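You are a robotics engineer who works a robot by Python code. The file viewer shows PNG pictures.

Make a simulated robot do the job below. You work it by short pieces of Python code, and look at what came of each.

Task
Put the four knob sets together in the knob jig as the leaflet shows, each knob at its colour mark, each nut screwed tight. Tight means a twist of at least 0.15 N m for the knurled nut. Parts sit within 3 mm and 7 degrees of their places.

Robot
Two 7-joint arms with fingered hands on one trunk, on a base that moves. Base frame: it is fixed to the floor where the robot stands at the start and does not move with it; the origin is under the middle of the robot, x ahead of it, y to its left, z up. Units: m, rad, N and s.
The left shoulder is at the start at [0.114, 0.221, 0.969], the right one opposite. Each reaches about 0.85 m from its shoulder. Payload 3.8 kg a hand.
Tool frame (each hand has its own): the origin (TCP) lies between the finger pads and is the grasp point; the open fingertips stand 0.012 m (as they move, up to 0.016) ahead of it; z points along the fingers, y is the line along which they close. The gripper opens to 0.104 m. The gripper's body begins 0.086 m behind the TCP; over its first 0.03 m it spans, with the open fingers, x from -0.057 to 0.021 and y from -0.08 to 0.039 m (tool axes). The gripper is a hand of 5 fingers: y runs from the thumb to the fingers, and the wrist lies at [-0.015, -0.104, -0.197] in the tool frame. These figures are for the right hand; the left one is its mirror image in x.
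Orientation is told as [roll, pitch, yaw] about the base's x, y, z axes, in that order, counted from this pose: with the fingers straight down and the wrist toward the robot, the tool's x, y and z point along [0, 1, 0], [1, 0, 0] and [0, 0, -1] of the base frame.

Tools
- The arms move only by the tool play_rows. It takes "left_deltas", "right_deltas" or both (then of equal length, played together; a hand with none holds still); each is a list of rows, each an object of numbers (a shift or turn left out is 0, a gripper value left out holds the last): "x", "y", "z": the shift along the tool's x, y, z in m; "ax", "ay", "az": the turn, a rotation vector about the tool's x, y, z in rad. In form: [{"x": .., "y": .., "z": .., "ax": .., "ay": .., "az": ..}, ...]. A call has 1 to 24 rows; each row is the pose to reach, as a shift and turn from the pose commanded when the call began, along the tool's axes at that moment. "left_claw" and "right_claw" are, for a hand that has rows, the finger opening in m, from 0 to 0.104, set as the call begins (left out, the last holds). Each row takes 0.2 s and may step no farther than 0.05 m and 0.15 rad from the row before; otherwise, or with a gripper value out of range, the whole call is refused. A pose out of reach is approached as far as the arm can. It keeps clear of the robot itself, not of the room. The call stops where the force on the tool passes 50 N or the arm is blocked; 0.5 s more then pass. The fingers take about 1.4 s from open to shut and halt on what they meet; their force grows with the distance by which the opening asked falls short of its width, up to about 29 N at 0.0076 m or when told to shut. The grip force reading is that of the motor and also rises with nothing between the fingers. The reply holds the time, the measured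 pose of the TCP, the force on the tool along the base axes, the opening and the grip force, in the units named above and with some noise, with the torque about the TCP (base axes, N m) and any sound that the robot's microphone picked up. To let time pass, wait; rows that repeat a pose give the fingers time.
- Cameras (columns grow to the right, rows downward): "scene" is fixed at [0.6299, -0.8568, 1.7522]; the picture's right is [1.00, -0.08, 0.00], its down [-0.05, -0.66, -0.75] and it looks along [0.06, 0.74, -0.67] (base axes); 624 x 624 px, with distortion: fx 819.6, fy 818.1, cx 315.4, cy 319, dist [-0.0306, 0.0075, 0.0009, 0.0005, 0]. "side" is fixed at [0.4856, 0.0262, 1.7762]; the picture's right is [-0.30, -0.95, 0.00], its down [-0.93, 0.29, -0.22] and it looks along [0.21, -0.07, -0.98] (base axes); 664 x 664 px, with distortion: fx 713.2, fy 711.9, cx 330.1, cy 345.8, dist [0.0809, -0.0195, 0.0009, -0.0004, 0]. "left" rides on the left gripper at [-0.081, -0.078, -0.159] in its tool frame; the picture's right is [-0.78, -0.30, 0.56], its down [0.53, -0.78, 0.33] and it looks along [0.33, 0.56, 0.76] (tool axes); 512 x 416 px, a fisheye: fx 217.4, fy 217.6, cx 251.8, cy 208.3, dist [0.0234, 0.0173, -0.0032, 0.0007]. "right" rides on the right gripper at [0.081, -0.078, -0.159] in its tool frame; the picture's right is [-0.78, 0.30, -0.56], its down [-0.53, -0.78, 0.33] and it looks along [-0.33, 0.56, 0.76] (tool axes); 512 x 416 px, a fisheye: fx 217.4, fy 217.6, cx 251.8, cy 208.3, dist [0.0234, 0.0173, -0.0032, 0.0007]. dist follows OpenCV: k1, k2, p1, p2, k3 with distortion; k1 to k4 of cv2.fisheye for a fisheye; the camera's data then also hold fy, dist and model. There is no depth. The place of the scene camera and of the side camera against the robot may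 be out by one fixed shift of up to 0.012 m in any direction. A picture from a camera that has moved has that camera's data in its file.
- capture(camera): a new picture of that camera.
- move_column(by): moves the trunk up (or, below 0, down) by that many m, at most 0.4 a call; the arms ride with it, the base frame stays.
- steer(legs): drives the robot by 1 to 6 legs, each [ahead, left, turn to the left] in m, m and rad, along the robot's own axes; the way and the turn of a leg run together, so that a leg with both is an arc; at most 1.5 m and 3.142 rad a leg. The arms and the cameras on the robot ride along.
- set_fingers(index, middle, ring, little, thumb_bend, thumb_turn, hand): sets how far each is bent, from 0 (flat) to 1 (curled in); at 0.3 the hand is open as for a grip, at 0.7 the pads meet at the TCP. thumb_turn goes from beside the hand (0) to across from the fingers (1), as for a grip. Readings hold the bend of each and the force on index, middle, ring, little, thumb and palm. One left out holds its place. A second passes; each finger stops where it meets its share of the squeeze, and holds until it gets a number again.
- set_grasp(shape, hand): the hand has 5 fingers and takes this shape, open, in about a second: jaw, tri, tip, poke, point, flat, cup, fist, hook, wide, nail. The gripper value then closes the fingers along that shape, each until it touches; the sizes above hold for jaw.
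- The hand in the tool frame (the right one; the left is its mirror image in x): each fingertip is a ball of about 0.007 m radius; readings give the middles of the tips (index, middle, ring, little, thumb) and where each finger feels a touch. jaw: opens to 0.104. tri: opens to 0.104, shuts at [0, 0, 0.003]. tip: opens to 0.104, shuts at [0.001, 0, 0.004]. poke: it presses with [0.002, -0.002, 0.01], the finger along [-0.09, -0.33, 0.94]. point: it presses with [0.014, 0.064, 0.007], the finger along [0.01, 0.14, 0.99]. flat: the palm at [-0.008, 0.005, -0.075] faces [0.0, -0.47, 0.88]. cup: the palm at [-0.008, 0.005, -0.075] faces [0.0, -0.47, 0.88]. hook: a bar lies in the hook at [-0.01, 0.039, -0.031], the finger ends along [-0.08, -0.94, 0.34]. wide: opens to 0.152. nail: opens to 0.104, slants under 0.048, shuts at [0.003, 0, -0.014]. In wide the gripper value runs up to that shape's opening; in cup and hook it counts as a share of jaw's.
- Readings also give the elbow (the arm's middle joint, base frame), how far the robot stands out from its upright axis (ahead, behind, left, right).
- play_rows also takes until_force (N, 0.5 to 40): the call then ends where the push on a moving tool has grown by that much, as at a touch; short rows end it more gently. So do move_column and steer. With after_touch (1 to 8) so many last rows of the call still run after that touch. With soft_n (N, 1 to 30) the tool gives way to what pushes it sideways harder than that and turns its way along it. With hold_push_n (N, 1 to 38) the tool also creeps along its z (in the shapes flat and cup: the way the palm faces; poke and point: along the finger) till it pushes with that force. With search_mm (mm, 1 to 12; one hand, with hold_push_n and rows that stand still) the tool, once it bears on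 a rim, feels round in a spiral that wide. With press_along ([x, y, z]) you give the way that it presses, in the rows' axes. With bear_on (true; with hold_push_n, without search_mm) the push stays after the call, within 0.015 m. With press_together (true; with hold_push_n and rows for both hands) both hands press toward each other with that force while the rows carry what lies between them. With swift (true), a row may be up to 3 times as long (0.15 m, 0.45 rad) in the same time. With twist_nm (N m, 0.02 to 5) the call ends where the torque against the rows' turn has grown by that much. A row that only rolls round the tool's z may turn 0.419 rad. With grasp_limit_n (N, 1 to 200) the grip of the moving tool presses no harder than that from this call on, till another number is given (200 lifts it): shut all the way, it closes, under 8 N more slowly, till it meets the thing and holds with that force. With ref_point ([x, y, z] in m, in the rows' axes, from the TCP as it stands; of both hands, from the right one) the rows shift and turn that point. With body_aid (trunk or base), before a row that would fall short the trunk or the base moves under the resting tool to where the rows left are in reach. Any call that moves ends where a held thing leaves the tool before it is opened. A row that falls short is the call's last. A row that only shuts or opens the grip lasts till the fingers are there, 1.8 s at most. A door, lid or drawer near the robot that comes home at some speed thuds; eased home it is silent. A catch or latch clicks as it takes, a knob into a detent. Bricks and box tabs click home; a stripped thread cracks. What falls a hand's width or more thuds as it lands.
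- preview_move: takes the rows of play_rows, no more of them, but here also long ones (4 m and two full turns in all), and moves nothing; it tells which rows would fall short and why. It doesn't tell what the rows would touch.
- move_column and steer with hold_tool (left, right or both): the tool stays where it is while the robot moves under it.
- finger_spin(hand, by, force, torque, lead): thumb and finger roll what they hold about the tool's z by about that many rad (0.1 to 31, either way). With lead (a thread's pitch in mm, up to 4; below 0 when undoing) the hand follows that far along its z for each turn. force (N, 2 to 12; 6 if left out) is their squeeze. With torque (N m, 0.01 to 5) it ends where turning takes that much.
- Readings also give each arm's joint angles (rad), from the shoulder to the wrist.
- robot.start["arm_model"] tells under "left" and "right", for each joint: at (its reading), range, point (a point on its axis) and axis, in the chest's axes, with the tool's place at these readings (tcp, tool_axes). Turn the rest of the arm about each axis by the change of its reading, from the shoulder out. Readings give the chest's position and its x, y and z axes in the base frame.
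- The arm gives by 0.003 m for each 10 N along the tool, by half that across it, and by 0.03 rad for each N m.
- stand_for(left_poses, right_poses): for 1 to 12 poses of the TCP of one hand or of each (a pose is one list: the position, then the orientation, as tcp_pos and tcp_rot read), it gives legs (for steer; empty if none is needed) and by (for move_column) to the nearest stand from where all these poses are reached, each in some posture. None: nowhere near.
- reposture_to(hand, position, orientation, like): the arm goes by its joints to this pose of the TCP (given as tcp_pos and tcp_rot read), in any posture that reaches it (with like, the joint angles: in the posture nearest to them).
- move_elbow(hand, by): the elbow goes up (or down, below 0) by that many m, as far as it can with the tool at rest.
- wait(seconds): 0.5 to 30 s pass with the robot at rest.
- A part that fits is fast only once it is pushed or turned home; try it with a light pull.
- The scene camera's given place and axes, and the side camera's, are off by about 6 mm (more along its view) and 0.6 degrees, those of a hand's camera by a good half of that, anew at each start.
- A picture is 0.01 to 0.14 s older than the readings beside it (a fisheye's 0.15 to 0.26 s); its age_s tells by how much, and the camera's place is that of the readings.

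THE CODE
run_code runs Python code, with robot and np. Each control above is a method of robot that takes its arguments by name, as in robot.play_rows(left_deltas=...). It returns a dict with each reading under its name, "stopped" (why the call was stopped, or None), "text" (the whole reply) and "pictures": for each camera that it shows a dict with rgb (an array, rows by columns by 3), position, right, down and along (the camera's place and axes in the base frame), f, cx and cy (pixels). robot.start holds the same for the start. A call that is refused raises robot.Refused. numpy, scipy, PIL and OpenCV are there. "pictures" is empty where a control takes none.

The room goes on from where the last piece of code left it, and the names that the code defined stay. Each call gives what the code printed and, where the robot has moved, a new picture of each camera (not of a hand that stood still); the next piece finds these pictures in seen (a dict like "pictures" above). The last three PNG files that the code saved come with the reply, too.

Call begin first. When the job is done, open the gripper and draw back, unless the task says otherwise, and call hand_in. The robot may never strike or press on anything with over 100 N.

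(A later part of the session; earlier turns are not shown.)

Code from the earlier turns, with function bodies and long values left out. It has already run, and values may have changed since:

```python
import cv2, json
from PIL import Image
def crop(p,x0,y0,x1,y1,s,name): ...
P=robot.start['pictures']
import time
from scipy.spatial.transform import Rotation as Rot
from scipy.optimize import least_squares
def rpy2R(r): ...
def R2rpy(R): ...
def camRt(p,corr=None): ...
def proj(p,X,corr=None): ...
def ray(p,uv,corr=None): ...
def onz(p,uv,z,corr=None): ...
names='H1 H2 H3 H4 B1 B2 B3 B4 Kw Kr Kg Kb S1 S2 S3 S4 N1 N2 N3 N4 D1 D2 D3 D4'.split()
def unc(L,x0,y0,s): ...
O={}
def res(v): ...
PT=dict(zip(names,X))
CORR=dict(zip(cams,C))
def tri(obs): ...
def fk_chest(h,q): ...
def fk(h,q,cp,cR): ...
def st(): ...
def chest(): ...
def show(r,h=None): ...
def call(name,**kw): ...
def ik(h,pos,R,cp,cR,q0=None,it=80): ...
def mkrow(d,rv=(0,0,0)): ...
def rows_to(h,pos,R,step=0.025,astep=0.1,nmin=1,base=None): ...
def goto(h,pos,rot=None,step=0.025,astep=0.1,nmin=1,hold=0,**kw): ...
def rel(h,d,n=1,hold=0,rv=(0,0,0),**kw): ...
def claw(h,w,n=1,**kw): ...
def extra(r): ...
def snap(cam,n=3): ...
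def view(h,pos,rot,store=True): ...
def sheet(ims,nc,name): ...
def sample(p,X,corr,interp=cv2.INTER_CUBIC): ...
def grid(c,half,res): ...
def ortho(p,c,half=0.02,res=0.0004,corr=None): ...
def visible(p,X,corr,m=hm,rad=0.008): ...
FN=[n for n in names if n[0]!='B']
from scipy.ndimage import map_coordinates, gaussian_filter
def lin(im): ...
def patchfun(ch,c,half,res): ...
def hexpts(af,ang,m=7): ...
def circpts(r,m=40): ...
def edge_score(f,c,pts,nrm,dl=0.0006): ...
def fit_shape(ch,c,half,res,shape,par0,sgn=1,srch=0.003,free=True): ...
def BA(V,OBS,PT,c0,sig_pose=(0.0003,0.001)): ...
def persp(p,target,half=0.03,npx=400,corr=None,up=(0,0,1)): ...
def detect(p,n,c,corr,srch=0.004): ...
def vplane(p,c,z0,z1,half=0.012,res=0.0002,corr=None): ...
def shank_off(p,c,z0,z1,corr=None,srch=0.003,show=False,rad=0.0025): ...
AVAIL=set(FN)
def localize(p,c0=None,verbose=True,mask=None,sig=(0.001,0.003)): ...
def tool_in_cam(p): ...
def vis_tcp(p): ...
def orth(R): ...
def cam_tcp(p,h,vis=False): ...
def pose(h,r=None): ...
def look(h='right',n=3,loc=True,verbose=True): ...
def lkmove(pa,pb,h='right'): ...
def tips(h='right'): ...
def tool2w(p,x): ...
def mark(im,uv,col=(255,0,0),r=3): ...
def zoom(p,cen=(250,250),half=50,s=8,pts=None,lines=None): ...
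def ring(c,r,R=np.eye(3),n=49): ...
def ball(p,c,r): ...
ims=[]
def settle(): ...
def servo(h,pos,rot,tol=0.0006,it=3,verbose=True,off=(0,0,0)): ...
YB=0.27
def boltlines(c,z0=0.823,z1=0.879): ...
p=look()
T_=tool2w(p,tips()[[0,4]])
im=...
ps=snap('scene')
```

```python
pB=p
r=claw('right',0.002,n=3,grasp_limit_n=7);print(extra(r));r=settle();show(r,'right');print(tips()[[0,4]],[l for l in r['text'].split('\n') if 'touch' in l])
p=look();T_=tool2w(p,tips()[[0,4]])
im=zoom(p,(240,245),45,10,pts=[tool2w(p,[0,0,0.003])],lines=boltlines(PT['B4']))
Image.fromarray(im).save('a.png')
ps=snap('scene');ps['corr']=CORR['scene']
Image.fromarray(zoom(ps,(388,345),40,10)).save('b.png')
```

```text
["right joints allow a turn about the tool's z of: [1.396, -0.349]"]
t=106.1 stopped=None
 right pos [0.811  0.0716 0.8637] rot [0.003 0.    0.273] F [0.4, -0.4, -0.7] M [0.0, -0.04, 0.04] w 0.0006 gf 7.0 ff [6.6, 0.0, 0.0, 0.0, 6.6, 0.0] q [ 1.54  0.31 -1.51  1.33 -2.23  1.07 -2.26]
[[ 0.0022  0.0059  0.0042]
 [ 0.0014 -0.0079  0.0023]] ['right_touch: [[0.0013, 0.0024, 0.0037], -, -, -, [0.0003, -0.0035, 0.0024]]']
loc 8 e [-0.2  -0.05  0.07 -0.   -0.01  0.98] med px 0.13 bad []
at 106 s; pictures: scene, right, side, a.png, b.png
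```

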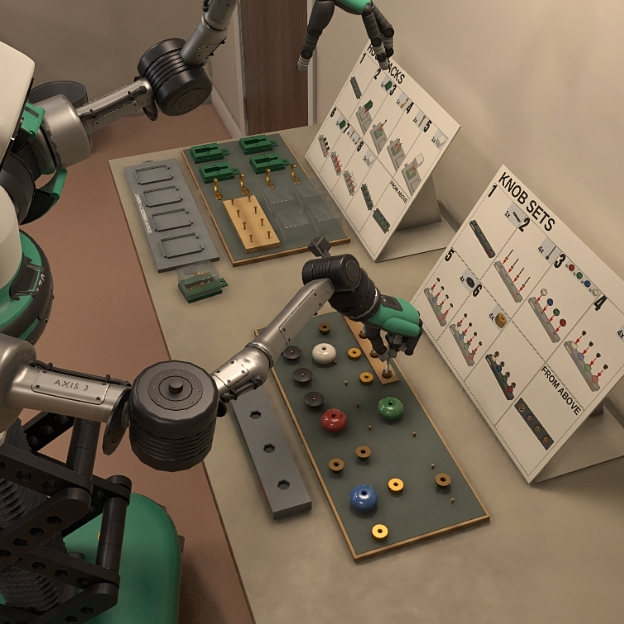

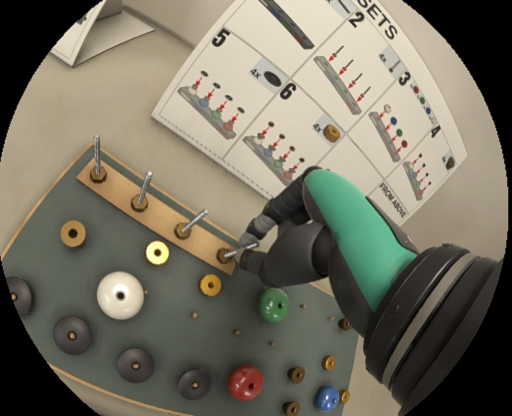

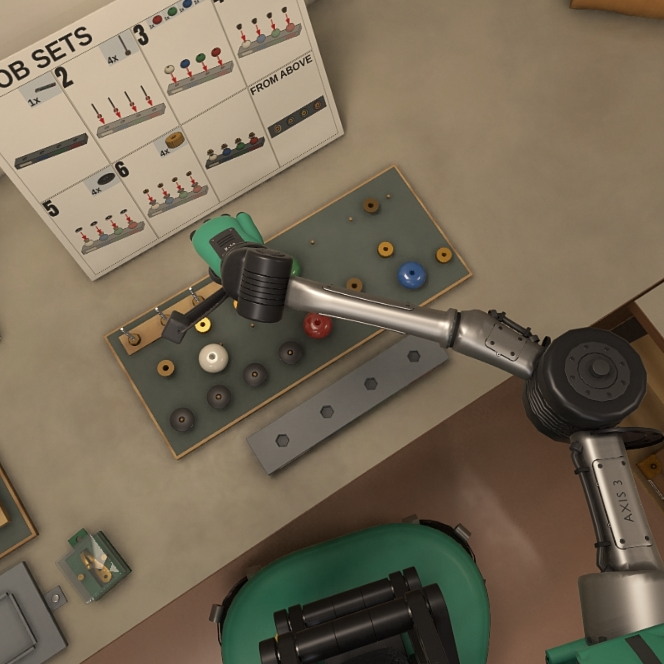

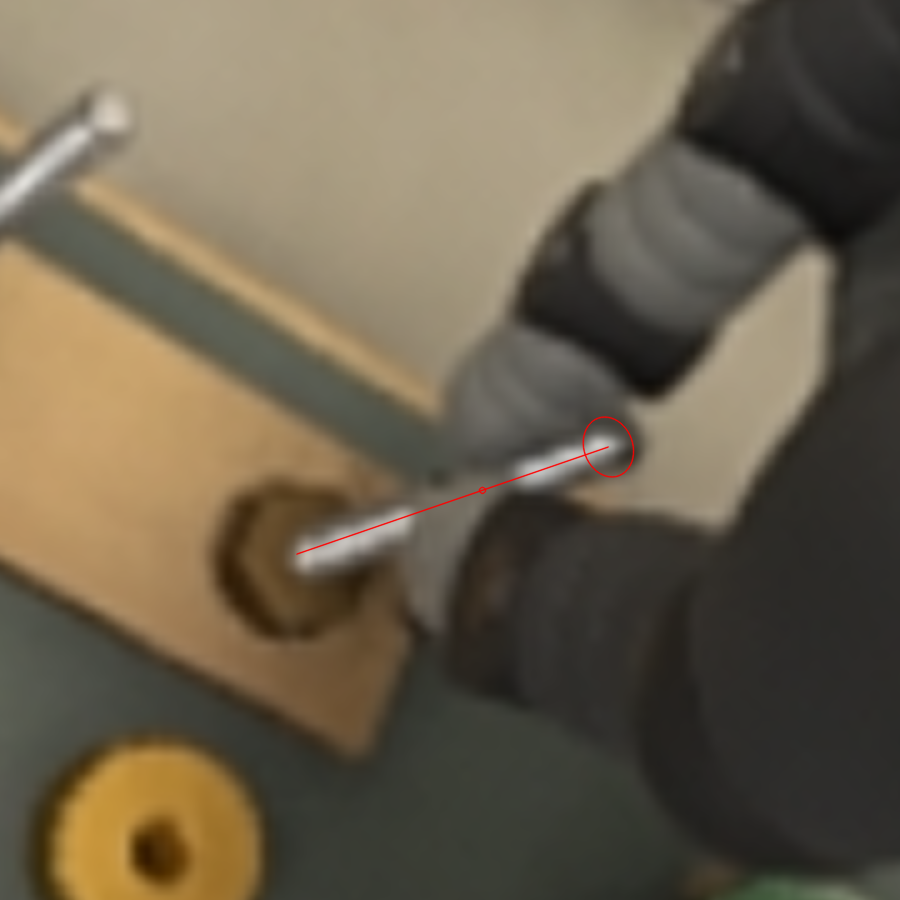

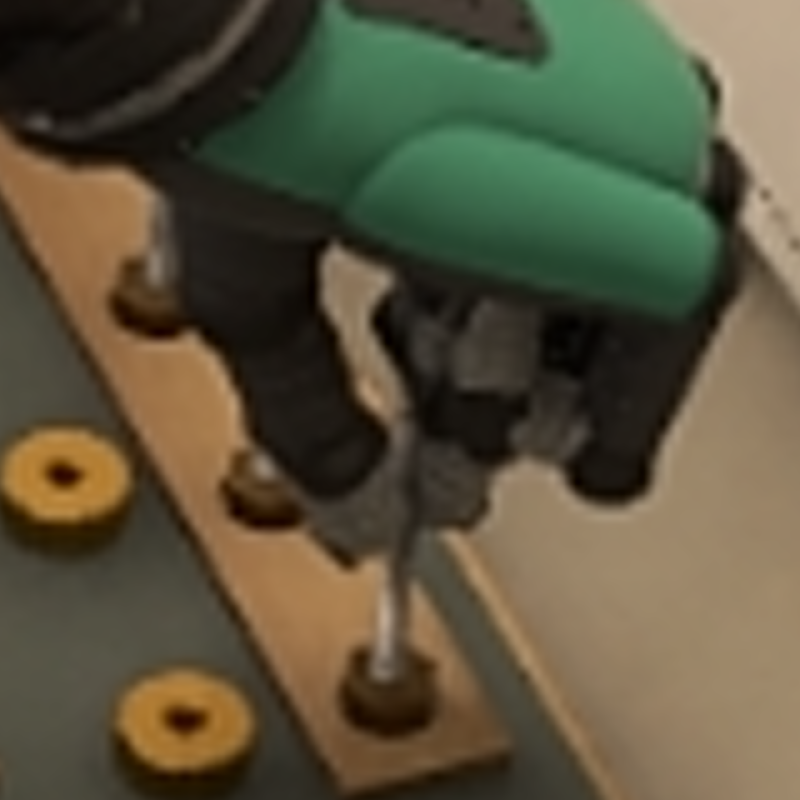

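```python
pG=p
r=rel('right',[0,0,0.012],n=4);show(r,'right')
r=rel('right',[0,0,0.03],n=3);r=settle();show(r,'right')
p=look()
def held_frame(pG,Xw):
    tp,tR=pG['vt'];return (np.array(Xw)-tp)@tR
HB=held_frame(pG,[np.r_[PT['B4'][:2],0.823],np.r_[PT['B4'][:2],0.879]]);print(HB)
W=tool2w(p,HB)
Image.fromarray(zoom(p,(240,245),45,10,lines=[(W,(255,0,0))])).save('a.png')
```

```text
t=107.3 stopped=None
 right pos [0.8117 0.0712 0.8759] rot [0.003 0.    0.273] F [0.1, -0.2, -0.2] M [0.01, 0.0, 0.02] w 0.0001 gf 7.1 ff [6.7, 0.1, 0.0, 0.0, 6.6, 0.0] q [ 1.56  0.31 -1.5   1.34 -2.21  1.09 -2.27]
t=108.7 stopped=None
 right pos [0.8115 0.0708 0.9074] rot [0.003 0.    0.271] F [0.3, -0.1, -0.1] M [0.02, -0.01, 0.03] w 0.0001 gf 6.9 ff [6.6, 0.0, 0.0, 0.0, 6.6, 0.0] q [ 1.6   0.32 -1.48  1.36 -2.17  1.14 -2.29]
loc 9 e [-0.24 -0.56  0.29 -1.93  1.8  -1.6 ] med px 0.11 bad []
[[-0.0002  0.0001  0.0396]
 [-0.0001  0.0001 -0.0164]]
at 109 s; pictures: scene, right, side, a.png
```

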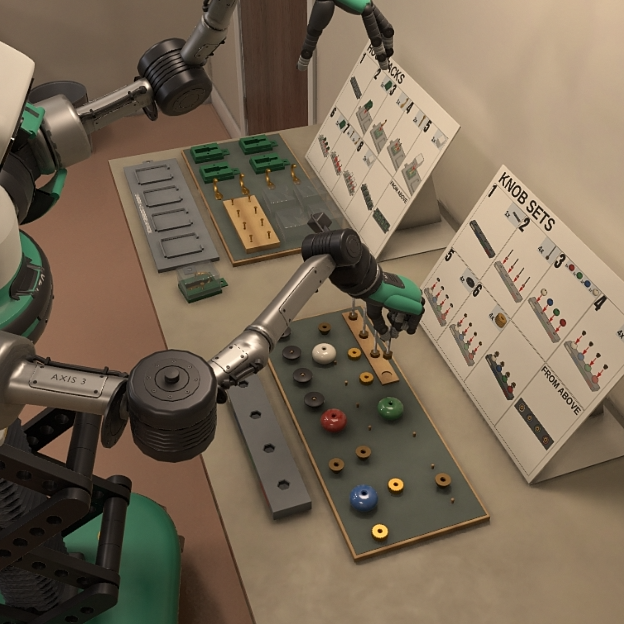

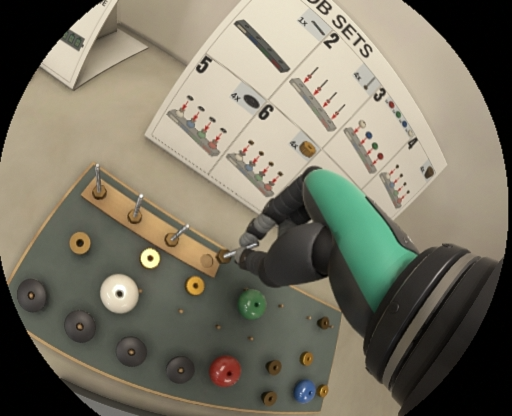

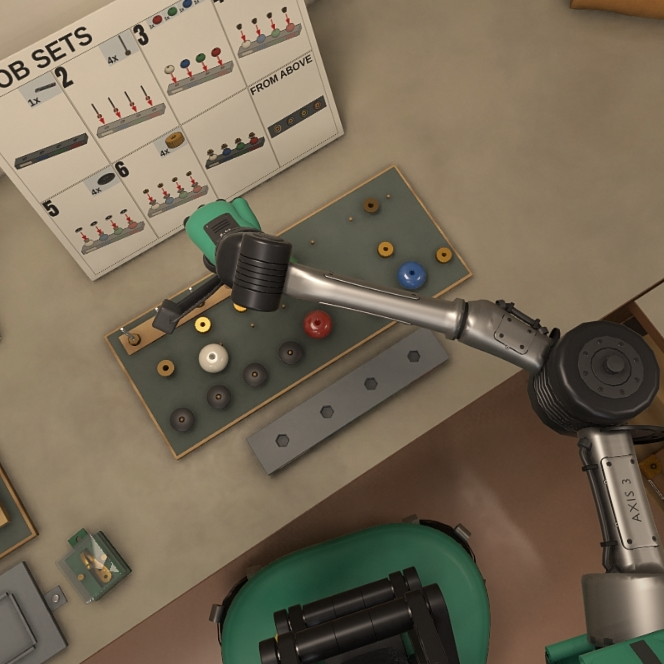

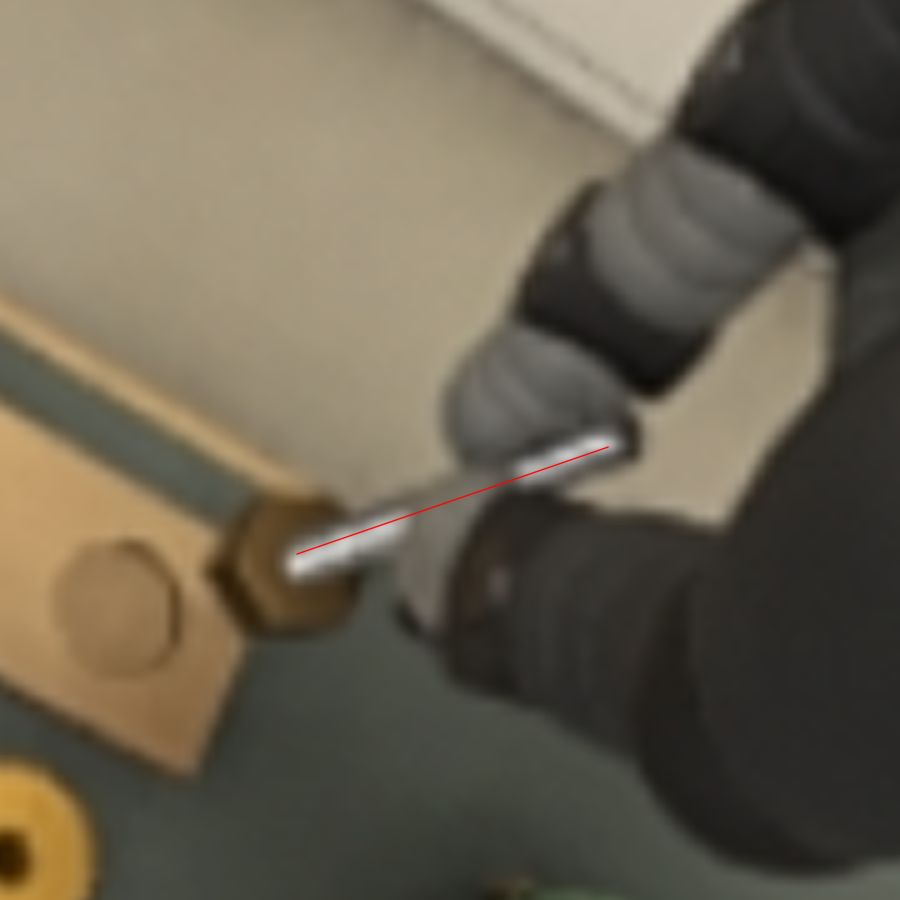

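```python
# refit the fixed cameras to the refined map
for cn in ('scene','side'):
    idx=[i for i,n in enumerate(names) if n[0] in 'HKSN']
    Xs=np.array([PT[names[i]] for i in idx])
    s=least_squares(lambda c:np.r_[((proj(P[cn],Xs,c)-O[cn][idx])/0.25).ravel(),c/([.009]*3+[.008]*3)],CORR[cn],loss='soft_l1');CORR[cn]=s.x;print(cn,s.x,np.sqrt(np.mean(s.fun[:-6]**2))*.25)
def fixed(cn='scene',n=4):
    p=snap(cn,n);p['corr']=CORR[cn];return p
def hull_outline(p,verts,step=0.7):
    uv=proj(p,verts,p['corr']);h=uv[cv2.convexHull(uv.astype(np.float32),returnPoints=False)[:,0]]
    h=np.vstack([h,h[:1]]);seg=np.diff(h,axis=0);L=np.linalg.norm(seg,axis=1);cs=np.r_[0,np.cumsum(L)]
    N=72;s=(np.arange(N)+.5)*cs[-1]/N;i=np.clip(np.searchsorted(cs,s)-1,0,len(L)-1)
    pts=h[i]+seg[i]*((s-cs[i])/np.maximum(L[i],1e-9))[:,None];nr=np.c_[seg[i,1],-seg[i,0]]/np.maximum(L[i],1e-9)[:,None]
    if np.mean(np.sum(nr*(pts-pts.mean(0)),1))<0:nr=-nr
    return pts,nr
def upimg(p):
    if 'up' not in p: p['up']=cv2.resize(p['f32'],None,fx=4,fy=4,interpolation=cv2.INTER_CUBIC)
    return p['up']
def px(p,uv):
    u=upimg(p);q=(np.asarray(uv)+.5)*4-.5
    return np.stack([map_coordinates(u[...,k],[q[...,1],q[...,0]],order=1,mode='nearest') for k in range(3)],-1)
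def hexverts(c,af,h,ang,R=np.eye(3)):
    a=ang+np.pi/6+np.arange(6)*np.pi/3;r=af/np.sqrt(3)
    top=np.c_[r*np.cos(a),r*np.sin(a),np.zeros(6)]
    return np.array(c)+np.vstack([top,top-[0,0,h]])@R.T
def hexlines(v,col=(255,0,0)): return [(v[[0,1,2,3,4,5,0]],col),(v[[6,7,8,9,10,11,6]],(0,255,255))]
mid=(PT['H3']+PT['H4'])/2
goto('right',np.r_[mid[:2],0.907],[0,0,YB],step=0.02)
goto('right',np.r_[mid[:2],0.880],[0,0,YB],step=0.01);settle()
p=look();ps=fixed();W=tool2w(p,HB);print(W,st()['right_finger forces'])
v=hexverts(W[0],0.014,0.007,0.79)
sheet([zoom(p,proj(p,W[0],p['corr']),25,14,lines=hexlines(v)),zoom(ps,proj(ps,W[0],ps['corr']),25,14,lines=hexlines(v)+[(W,(255,0,0))]),zoom(p,proj(p,W[0],p['corr']),25,14),zoom(ps,proj(ps,W[0],ps['corr']),25,14)],2,'a.png')
```

```text
scene [-0.0041  0.0013  0.0007  0.0137 -0.0018 -0.0072] 0.29050973635428196
side [ 0.0002  0.0013  0.0074 -0.0052 -0.0003 -0.0016] 0.18492168762355937
loc 7 e [ 0.15  0.04  0.14  1.18 -0.94 -0.29] med px 0.11 bad []
[[ 0.6275 -0.1059  0.8405]
 [ 0.6273 -0.1061  0.8965]] [6.0, 0.1, 0.0, 0.0, 6.0, 0.0]
at 113 s; pictures: scene, right, side, a.png
```

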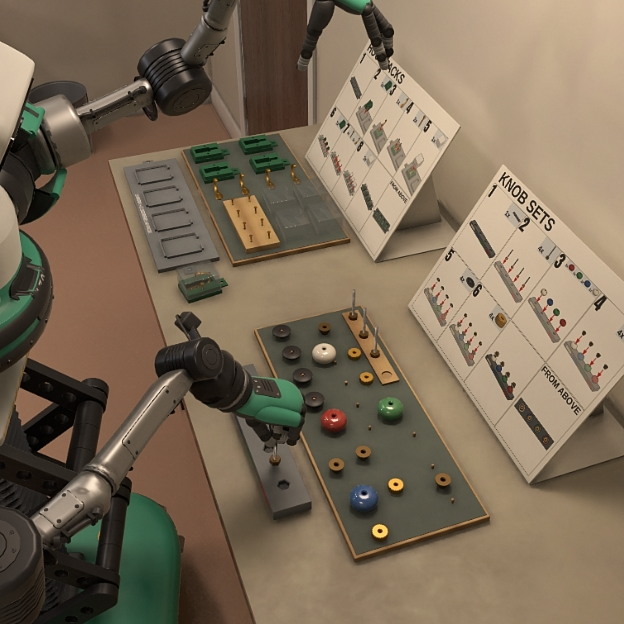

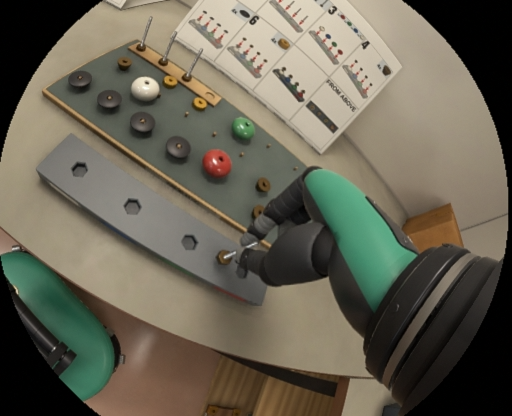

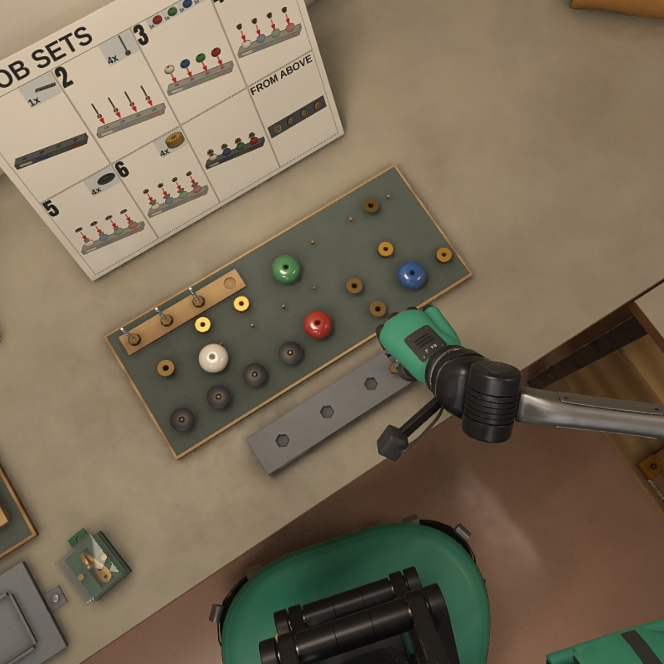

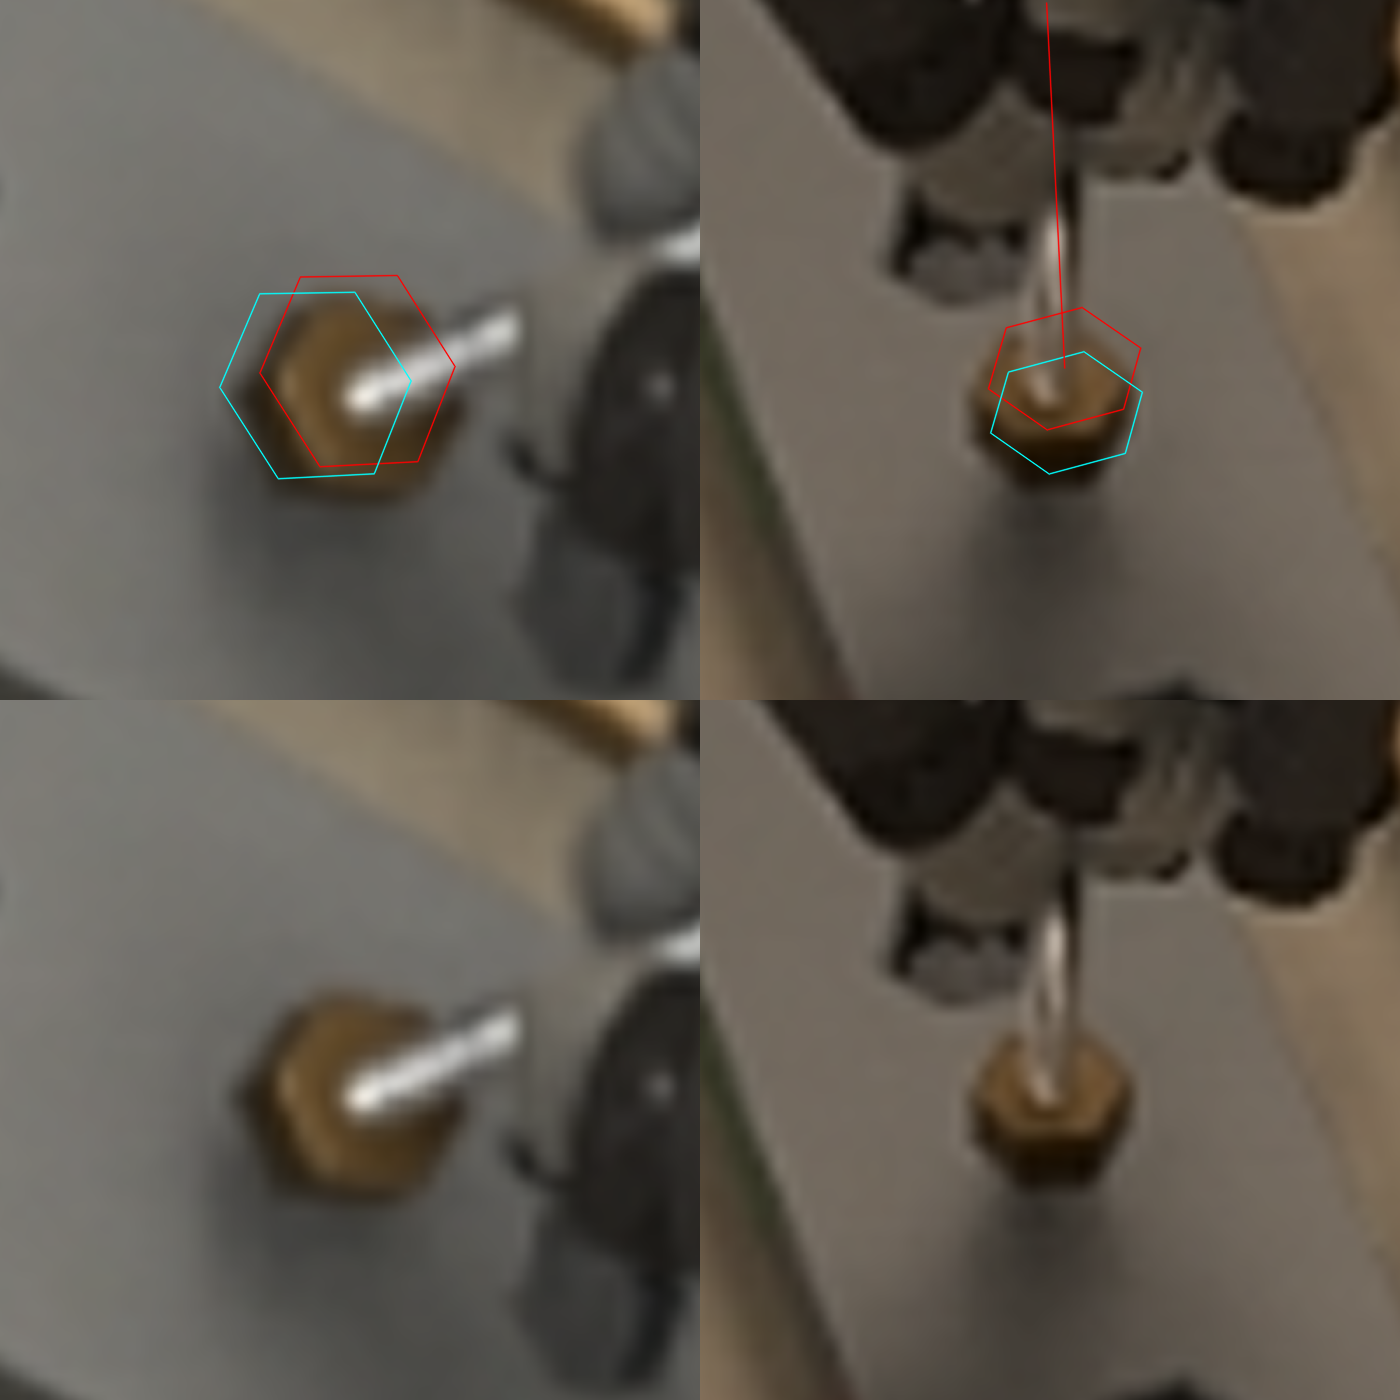

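```python
from scipy.special import erf
def polymask(G,poly,sig):
    # soft mask of a convex polygon on pixel grid G (N,2)
    c=poly.mean(0);e=np.roll(poly,-1,0)-poly;L=np.linalg.norm(e,axis=1);k=L>1e-6
    n=np.c_[e[k,1],-e[k,0]]/L[k,None];s=np.sign(np.sum(n*(poly[k]-c),1));n=n*s[:,None]
    d=(G@n.T-np.sum(n*poly[k],1)).max(1)
    return .5*(1-erf(d/(sig*1.414)))
def hull2(uv): return uv[cv2.convexHull(uv.astype(np.float32),returnPoints=False)[:,0]]
def segdist(G,a,b):
    t=np.clip((G-a)@(b-a)/((b-a)@(b-a)),0,1);return np.linalg.norm(G-a-t[:,None]*(b-a),axis=1)
def axisR(u):
    u=np.array(u)/np.linalg.norm(u);ax=np.cross([0,0,1],u);s=np.linalg.norm(ax)
    return np.eye(3) if s<1e-9 else Rot.from_rotvec(ax/s*np.arcsin(s)).as_matrix()
def fit_head(ps_,c0,pinch,ang0=None,dims=(0.014,0.0065),free=False,zprior=None,verbose=True):
    def setup(c0):
        D=[]
        for p in ps_:
            R,t=camRt(p,p['corr']);mm=np.linalg.norm(c0-t)/p['f'];cen=proj(p,c0-[0,0,.003],p['corr']);rad=0.0125/mm
            yy,xx=np.mgrid[int(cen[1]-rad):int(cen[1]+rad)+2,int(cen[0]-rad):int(cen[0]+rad)+2];G=np.c_[xx.ravel(),yy.ravel()].astype(float)
            k=(np.linalg.norm(G-cen,axis=1)<rad)&(segdist(G,proj(p,c0,p['corr']),proj(p,pinch,p['corr']))>0.0038/mm)
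            G=G[k];I=p['f32'][G[:,1].astype(int),G[:,0].astype(int)];g=(G-cen)/rad
            D.append((p,t,G,I,np.c_[np.ones(len(G)),g,g**2,g[:,0]*g[:,1]]))
        return D
    def res(v,D):
        c=v[:3]*1e-3;af,h=(v[4]*1e-3,v[5]*1e-3) if free else dims
        Rb=axisR(pinch-c);vs=hexverts(c,af,h,v[3]/10,Rb);out=[]
        for p,t,G,I,B in D:
            uv=proj(p,vs,p['corr']);sig=0.7
            full=polymask(G,hull2(uv),sig);top=polymask(G,uv[:6],sig);top=np.minimum(top,full)
            cen=uv[:6].mean(0);g=(G-cen)/6
            A=np.c_[B*(1-full)[:,None],top,top[:,None]*g,full-top,(full-top)[:,None]*g]
            co=np.linalg.solve(A.T@A+1e-3*np.eye(A.shape[1]),A.T@I);out.append((A@co-I).ravel()/4)
        if zprior is not None: out.append([(c[2]-zprior[0])/zprior[1]*3])
        return np.concatenate(out)
    best=None;c=np.array(c0)
    D=setup(c)
    for a in ([0.44,0.79,1.14] if ang0 is None else [ang0]):
        v=np.r_[c*1e3,a*10]
        if free:v=np.r_[v,dims[0]*1e3,dims[1]*1e3]
        s=least_squares(res,v,args=(D,),diff_step=None,x_scale=1,loss='soft_l1',f_scale=2,max_nfev=30)
        if best is None or s.cost<best.cost:best=s
    for k in range(2):
        D=setup(best.x[:3]*1e-3);best=least_squares(res,best.x,args=(D,),loss='soft_l1',f_scale=2,max_nfev=30)
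    v=best.x;ang=(v[3]/10-0.79+np.pi/6)%(np.pi/3)-np.pi/6+0.79
    if verbose: print('head',np.round(v[:3],2),'ang-0.792 deg %.1f'%np.degrees(ang-.792),v[4:],'rms %.1f'%(np.sqrt(np.mean(best.fun**2))*4))
    return v[:3]*1e-3,ang,v[4:]*1e-3
def touch(h='right'):
    l=[l for l in st()['text'].split('\n') if l.startswith(h+'_touch')];return l[0] if l else None
print(touch(),tips()[[0,4]])
pin=tool2w(p,[0.0,-0.0005,0.003])
t0=time.time();c,ang,dm=fit_head([p,ps],W[0]+[-.0015,-.0015,0],pin,free=True);print(time.time()-t0,W[0],held_frame(p,c))
v=hexverts(c,dm[0],dm[1],ang,axisR(pin-c))
sheet([zoom(q,proj(q,c,q['corr']),25,14,lines=hexlines(v)+[(np.array([c,c+1.5*(pin-c)]),(255,0,0))]) for q in (p,ps)],2,'a.png')
```

```text
right_touch: [[0.0007, 0.0022, 0.0038], -, -, -, [0.0011, -0.0018, 0.0029]] [[ 0.0015  0.0073  0.0041]
 [ 0.0002 -0.0079  0.003 ]]
head [ 626.25 -107.77  841.18] ang-0.792 deg -13.4 [13.7296  7.9137] rms 6.0
1.0137603282928467 [ 0.6275 -0.1059  0.8405] [-0.0017 -0.0016  0.0389]
at 113 s; pictures: a.png
```

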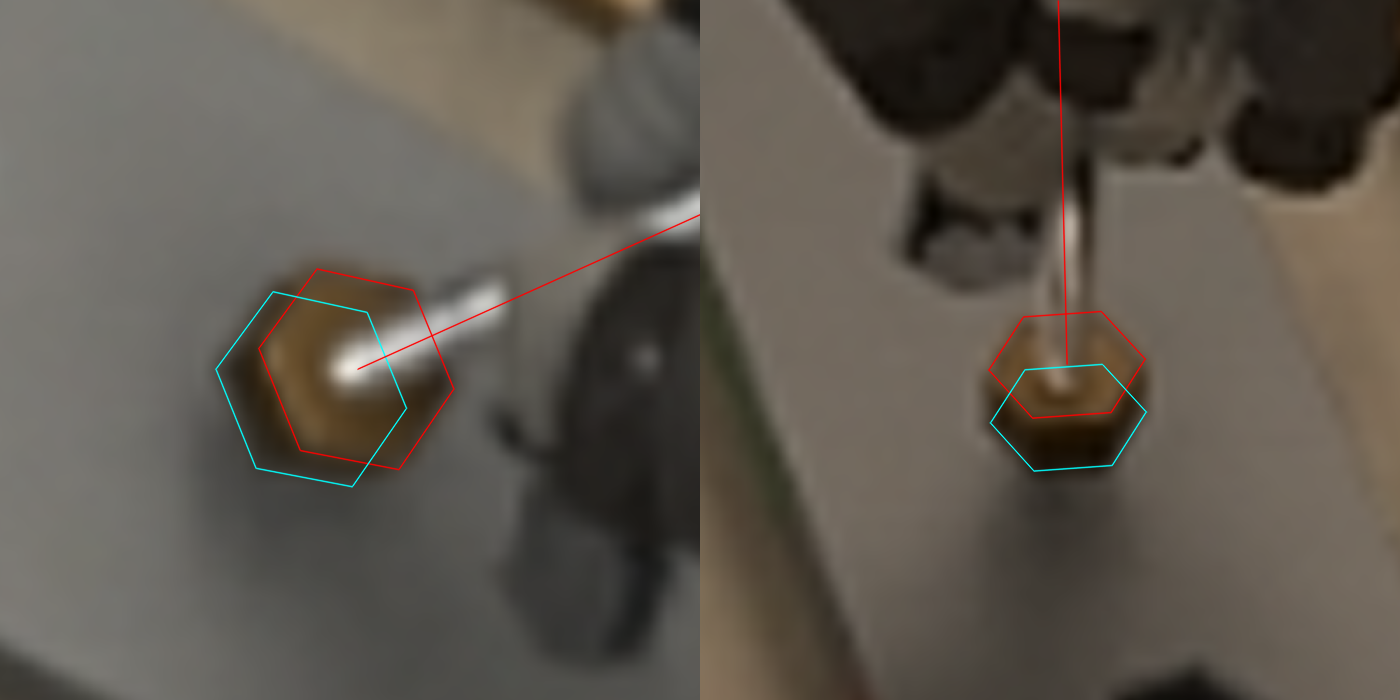

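```python
# scene camera refinement with the automatic detectors
p0s=dict(P['scene']);p0s['f32']=p0s['rgb'].astype(np.float32);Xs=[];U=[];wt=[]
for n in FN:
    X_,par,s=detect(p0s,n,PT[n],CORR['scene'],0.002);Xs.append(PT[n]);U.append(proj(p0s,X_,CORR['scene']));wt.append({'H':2,'K':1,'N':.7,'S':.5,'D':.3}[n[0]])
Xs=np.array(Xs);U=np.array(U);wt=np.array(wt)[:,None]
s=least_squares(lambda c:np.r_[((proj(p0s,Xs,c)-U)*wt/0.25).ravel(),c/([.009]*3+[.008]*3)],CORR['scene'],loss='soft_l1');CORR['scene']=s.x
print(np.round(proj(p0s,Xs,s.x)-U,2).T)
HD=(0.014,0.007)
def measure_bolt(guess_t,ang0=None,img=None):
    p=look(verbose=False);ps=fixed();pin=tool2w(p,PINCH);g=tool2w(p,guess_t)
    c,ang,_=fit_head([p,ps],g,pin,ang0,dims=HD,zprior=(g[2],0.0007))
    u=(pin-c)/np.linalg.norm(pin-c);print('  in hand',np.round(held_frame(p,c)*1e3,2),'tilt deg',np.round(np.degrees(u[:2]),1),touch(),st()['right_finger forces'])
    if img:
        v=hexverts(c,HD[0],HD[1],ang,axisR(u))
        sheet([zoom(q,proj(q,c,q['corr']),25,12,lines=hexlines(v)+[(np.array([c,c+1.5*(pin-c)]),(255,0,0))]) for q in (p,ps)],2,img)
    return p,c,ang,u
PINCH=np.array([0.0003,-0.0003,0.003])
p,c,ang,u=measure_bolt(held_frame(p,c),ang)
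Rn=Rot.from_euler('z',0.792-ang).as_matrix()@axisR(u).T@p['vt'][1];hh=held_frame(p,c);print(R2rpy(Rn))
goto('right',np.r_[(PT['H4']*.65+PT['H3']*.35)[:2],0.838]-Rn@hh,Rn,step=0.01,astep=0.06);settle()
p,c,ang,u=measure_bolt(hh,0.792,'a.png');show(st(),'right')
```

```text
[[-0.01  0.01 -0.03  0.01  0.23  0.25 -0.3   0.09 -0.12 -0.06 -0.05 -0.15 -0.02 -0.06 -0.15  0.09 -0.02  0.13 -0.11  0.21]
 [ 0.03  0.32  0.02 -0.21  0.04 -0.45 -0.15 -0.17 -0.7   0.08 -0.11  1.53 -0.11  0.07  0.51  1.29 -0.48 -0.07 -0.33 -0.24]]
head [ 626.12 -107.57  841.64] ang-0.792 deg -12.2 [] rms 5.9
  in hand [-1.44 -1.64 38.44] tilt deg [1.1 3. ] right_touch: [[0.0007, 0.0022, 0.0038], -, -, -, [0.0011, -0.0018, 0.0029]] [6.0, 0.1, 0.0, 0.0, 6.0, 0.0]
[ 0.049  -0.0376  0.4841]
head [ 630.15 -116.98  838.31] ang-0.792 deg -0.7 [] rms 6.6
  in hand [-1.61 -1.75 38.42] tilt deg [0.  0.9] right_touch: [[0.0007, 0.0027, 0.0045], -, -, -, [0.0017, -0.0017, 0.003]] [5.9, 0.2, 0.1, 0.0, 6.0, 0.0]
t=115.2 stopped=None
 right pos [ 0.6319 -0.1172  0.8777] rot [ 0.045 -0.034  0.478] F [0.3, 0.3, -0.5] M [0.0, 0.01, -0.01] w 0.0000 gf 7.1 ff [5.9, 0.2, 0.1, 0.0, 6.0, 0.0] q [ 1.46  1.28 -1.5   2.28 -2.12  0.89 -2.46]
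at 115 s; pictures: scene, right, side, a.png
```

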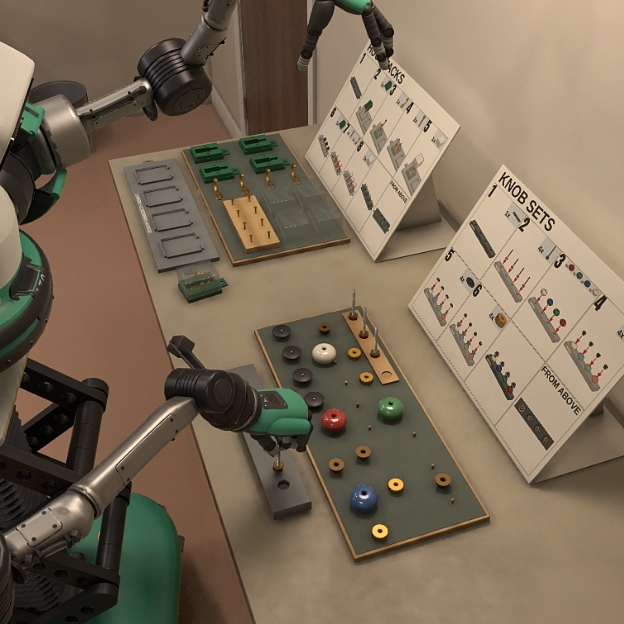

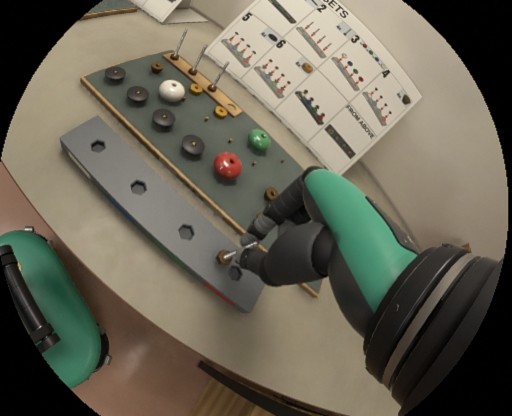

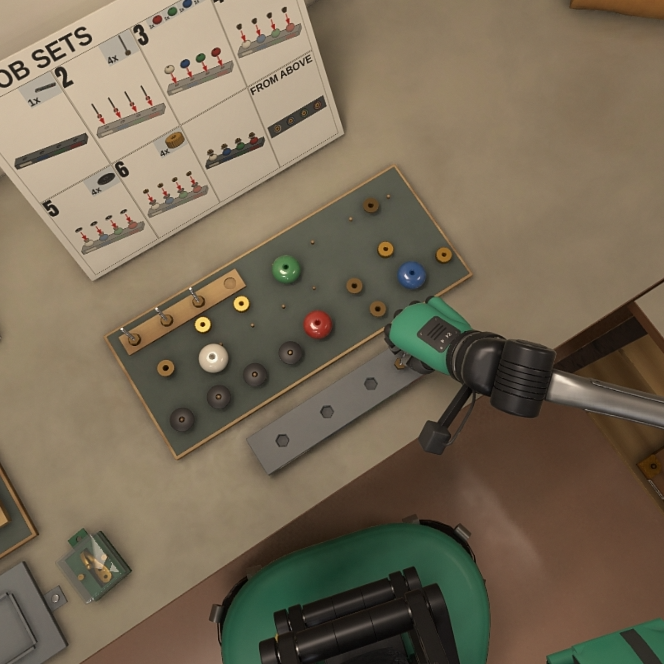

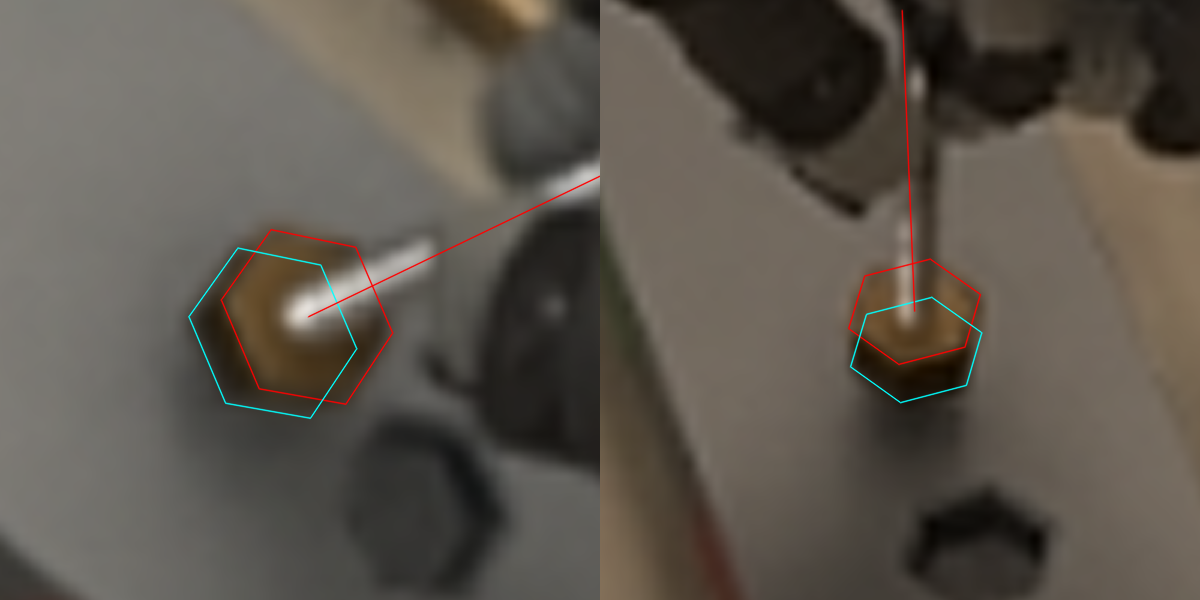

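```python
hh=held_frame(p,c);Rn=p['vt'][1];AVAIL.discard('H4')
p=servo('right',PT['H4']+[0,0,0.0105],Rn,tol=0.0005,it=4,off=hh)
p,c,ang,u=measure_bolt(hh,0.792,'a.png');print('off',(c-PT['H4'])*1e3)
```

```text
servo err [  6.49 -22.49  -6.24] [-0.3 -0.9  0.9]
 servo err [-0.11  0.3   0.7 ] [-0.6  0.6 -8.5]
head [ 636.56 -139.89  828.67] ang-0.792 deg -3.1 [] rms 8.4
  in hand [-1.78 -1.92 41.23] tilt deg [0.  0.9] right_touch: [[0.0006, 0.0022, 0.0041], -, -, -, [0.0004, -0.0015, 0.0027]] [6.0, 0.1, 0.1, 0.0, 6.0, 0.0]
off [ 0.0205 -0.4324  7.0288]
at 117 s; pictures: scene, right, side, a.png
```

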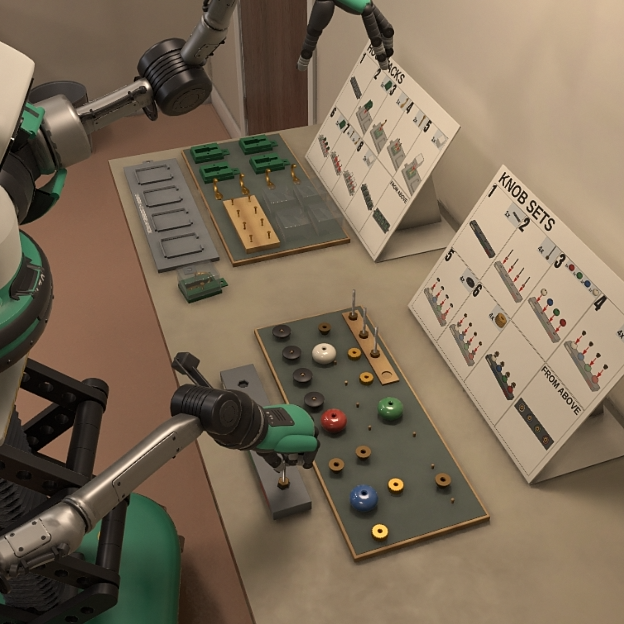

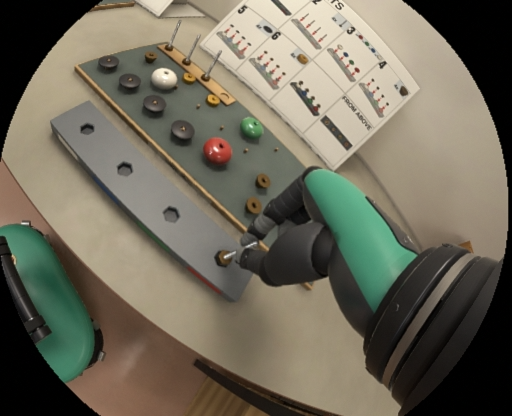

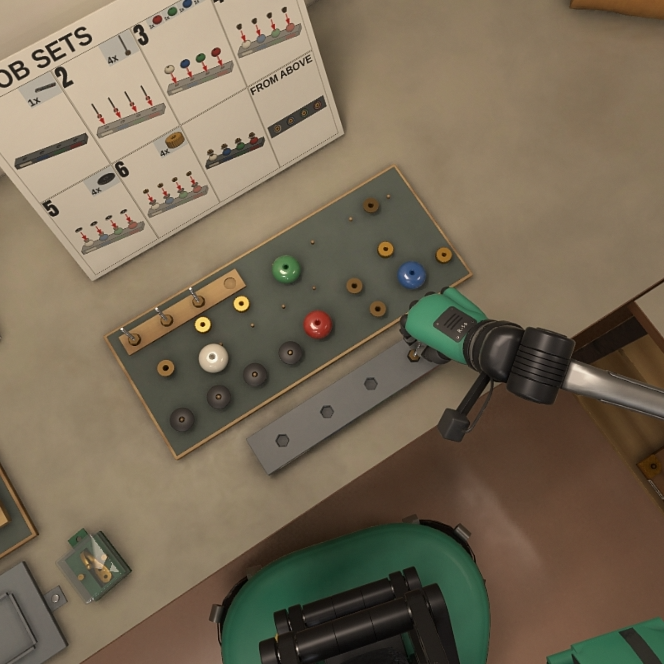

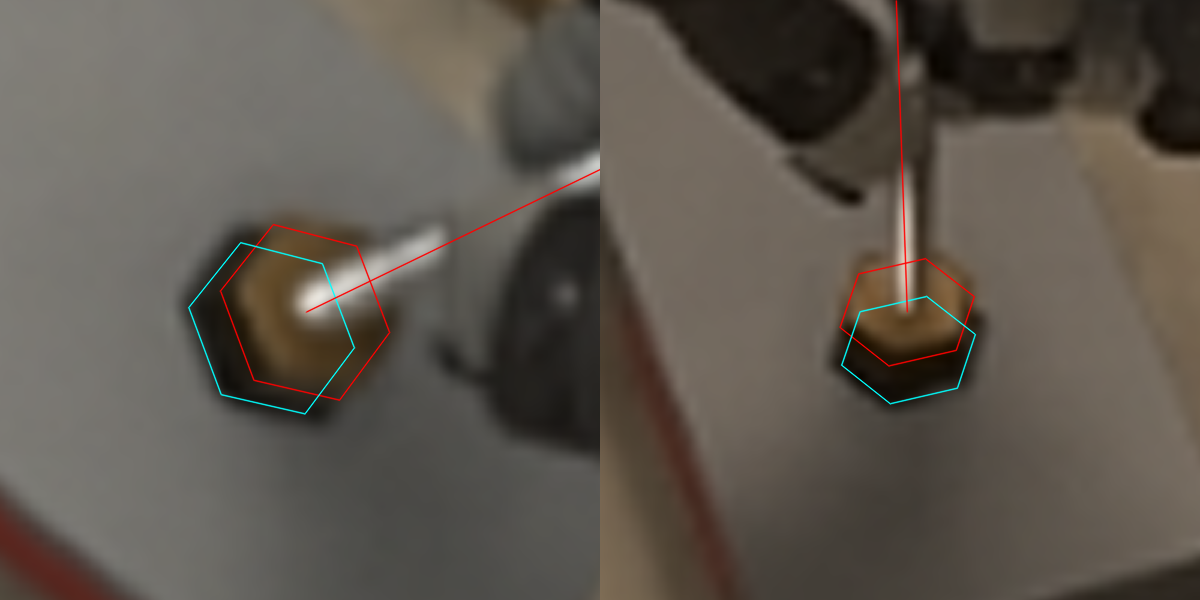

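```python
r=rel('right',[0,0,-0.013],n=13,until_force=3);show(r,'right');print(extra(r))
r=settle();p=look();ps=fixed();c=tool2w(p,hh);print('off',(c-PT['H4'])*1e3,r['right_force'],touch())
v=hexverts(c,HD[0],HD[1],0.792)
sheet([zoom(q,proj(q,c,q['corr']),25,12,lines=hexlines(v)[:1]) for q in (p,ps)],2,'a.png')
```

```text
t=120.3 stopped=stopped in row 12 (right hand): the force on the tool changed by as much as was asked; the commanded pose now lies on the row's line, as far along as the tool got
 right pos [ 0.6397 -0.1388  0.8635] rot [ 0.043 -0.033  0.486] F [-0.2, 0.0, 0.8] M [-0.03, 0.03, -0.02] w 0.0000 gf 7.0 ff [6.3, 0.1, 0.0, 0.0, 6.5, 0.1] q [ 1.43  1.33 -1.5   2.23 -2.09  0.82 -2.56]
["right joints allow a turn about the tool's z of: [5.76, -0.175]", "stopped in row 12 (right hand): the force on the tool changed by as much as was asked; the commanded pose now lies on the row's line, as far along as the tool got"]
loc 5 e [-0.93  0.6  -0.62  1.45  0.73 -3.19] med px 0.15 bad []
off [0.4708 0.1141 1.4287] [-0.2, 1.0, 0.9] right_touch: [[0.001, 0.0016, 0.003], -, -, -, [0.0016, -0.0017, 0.003]]
at 121 s; pictures: scene, right, side, a.png
```

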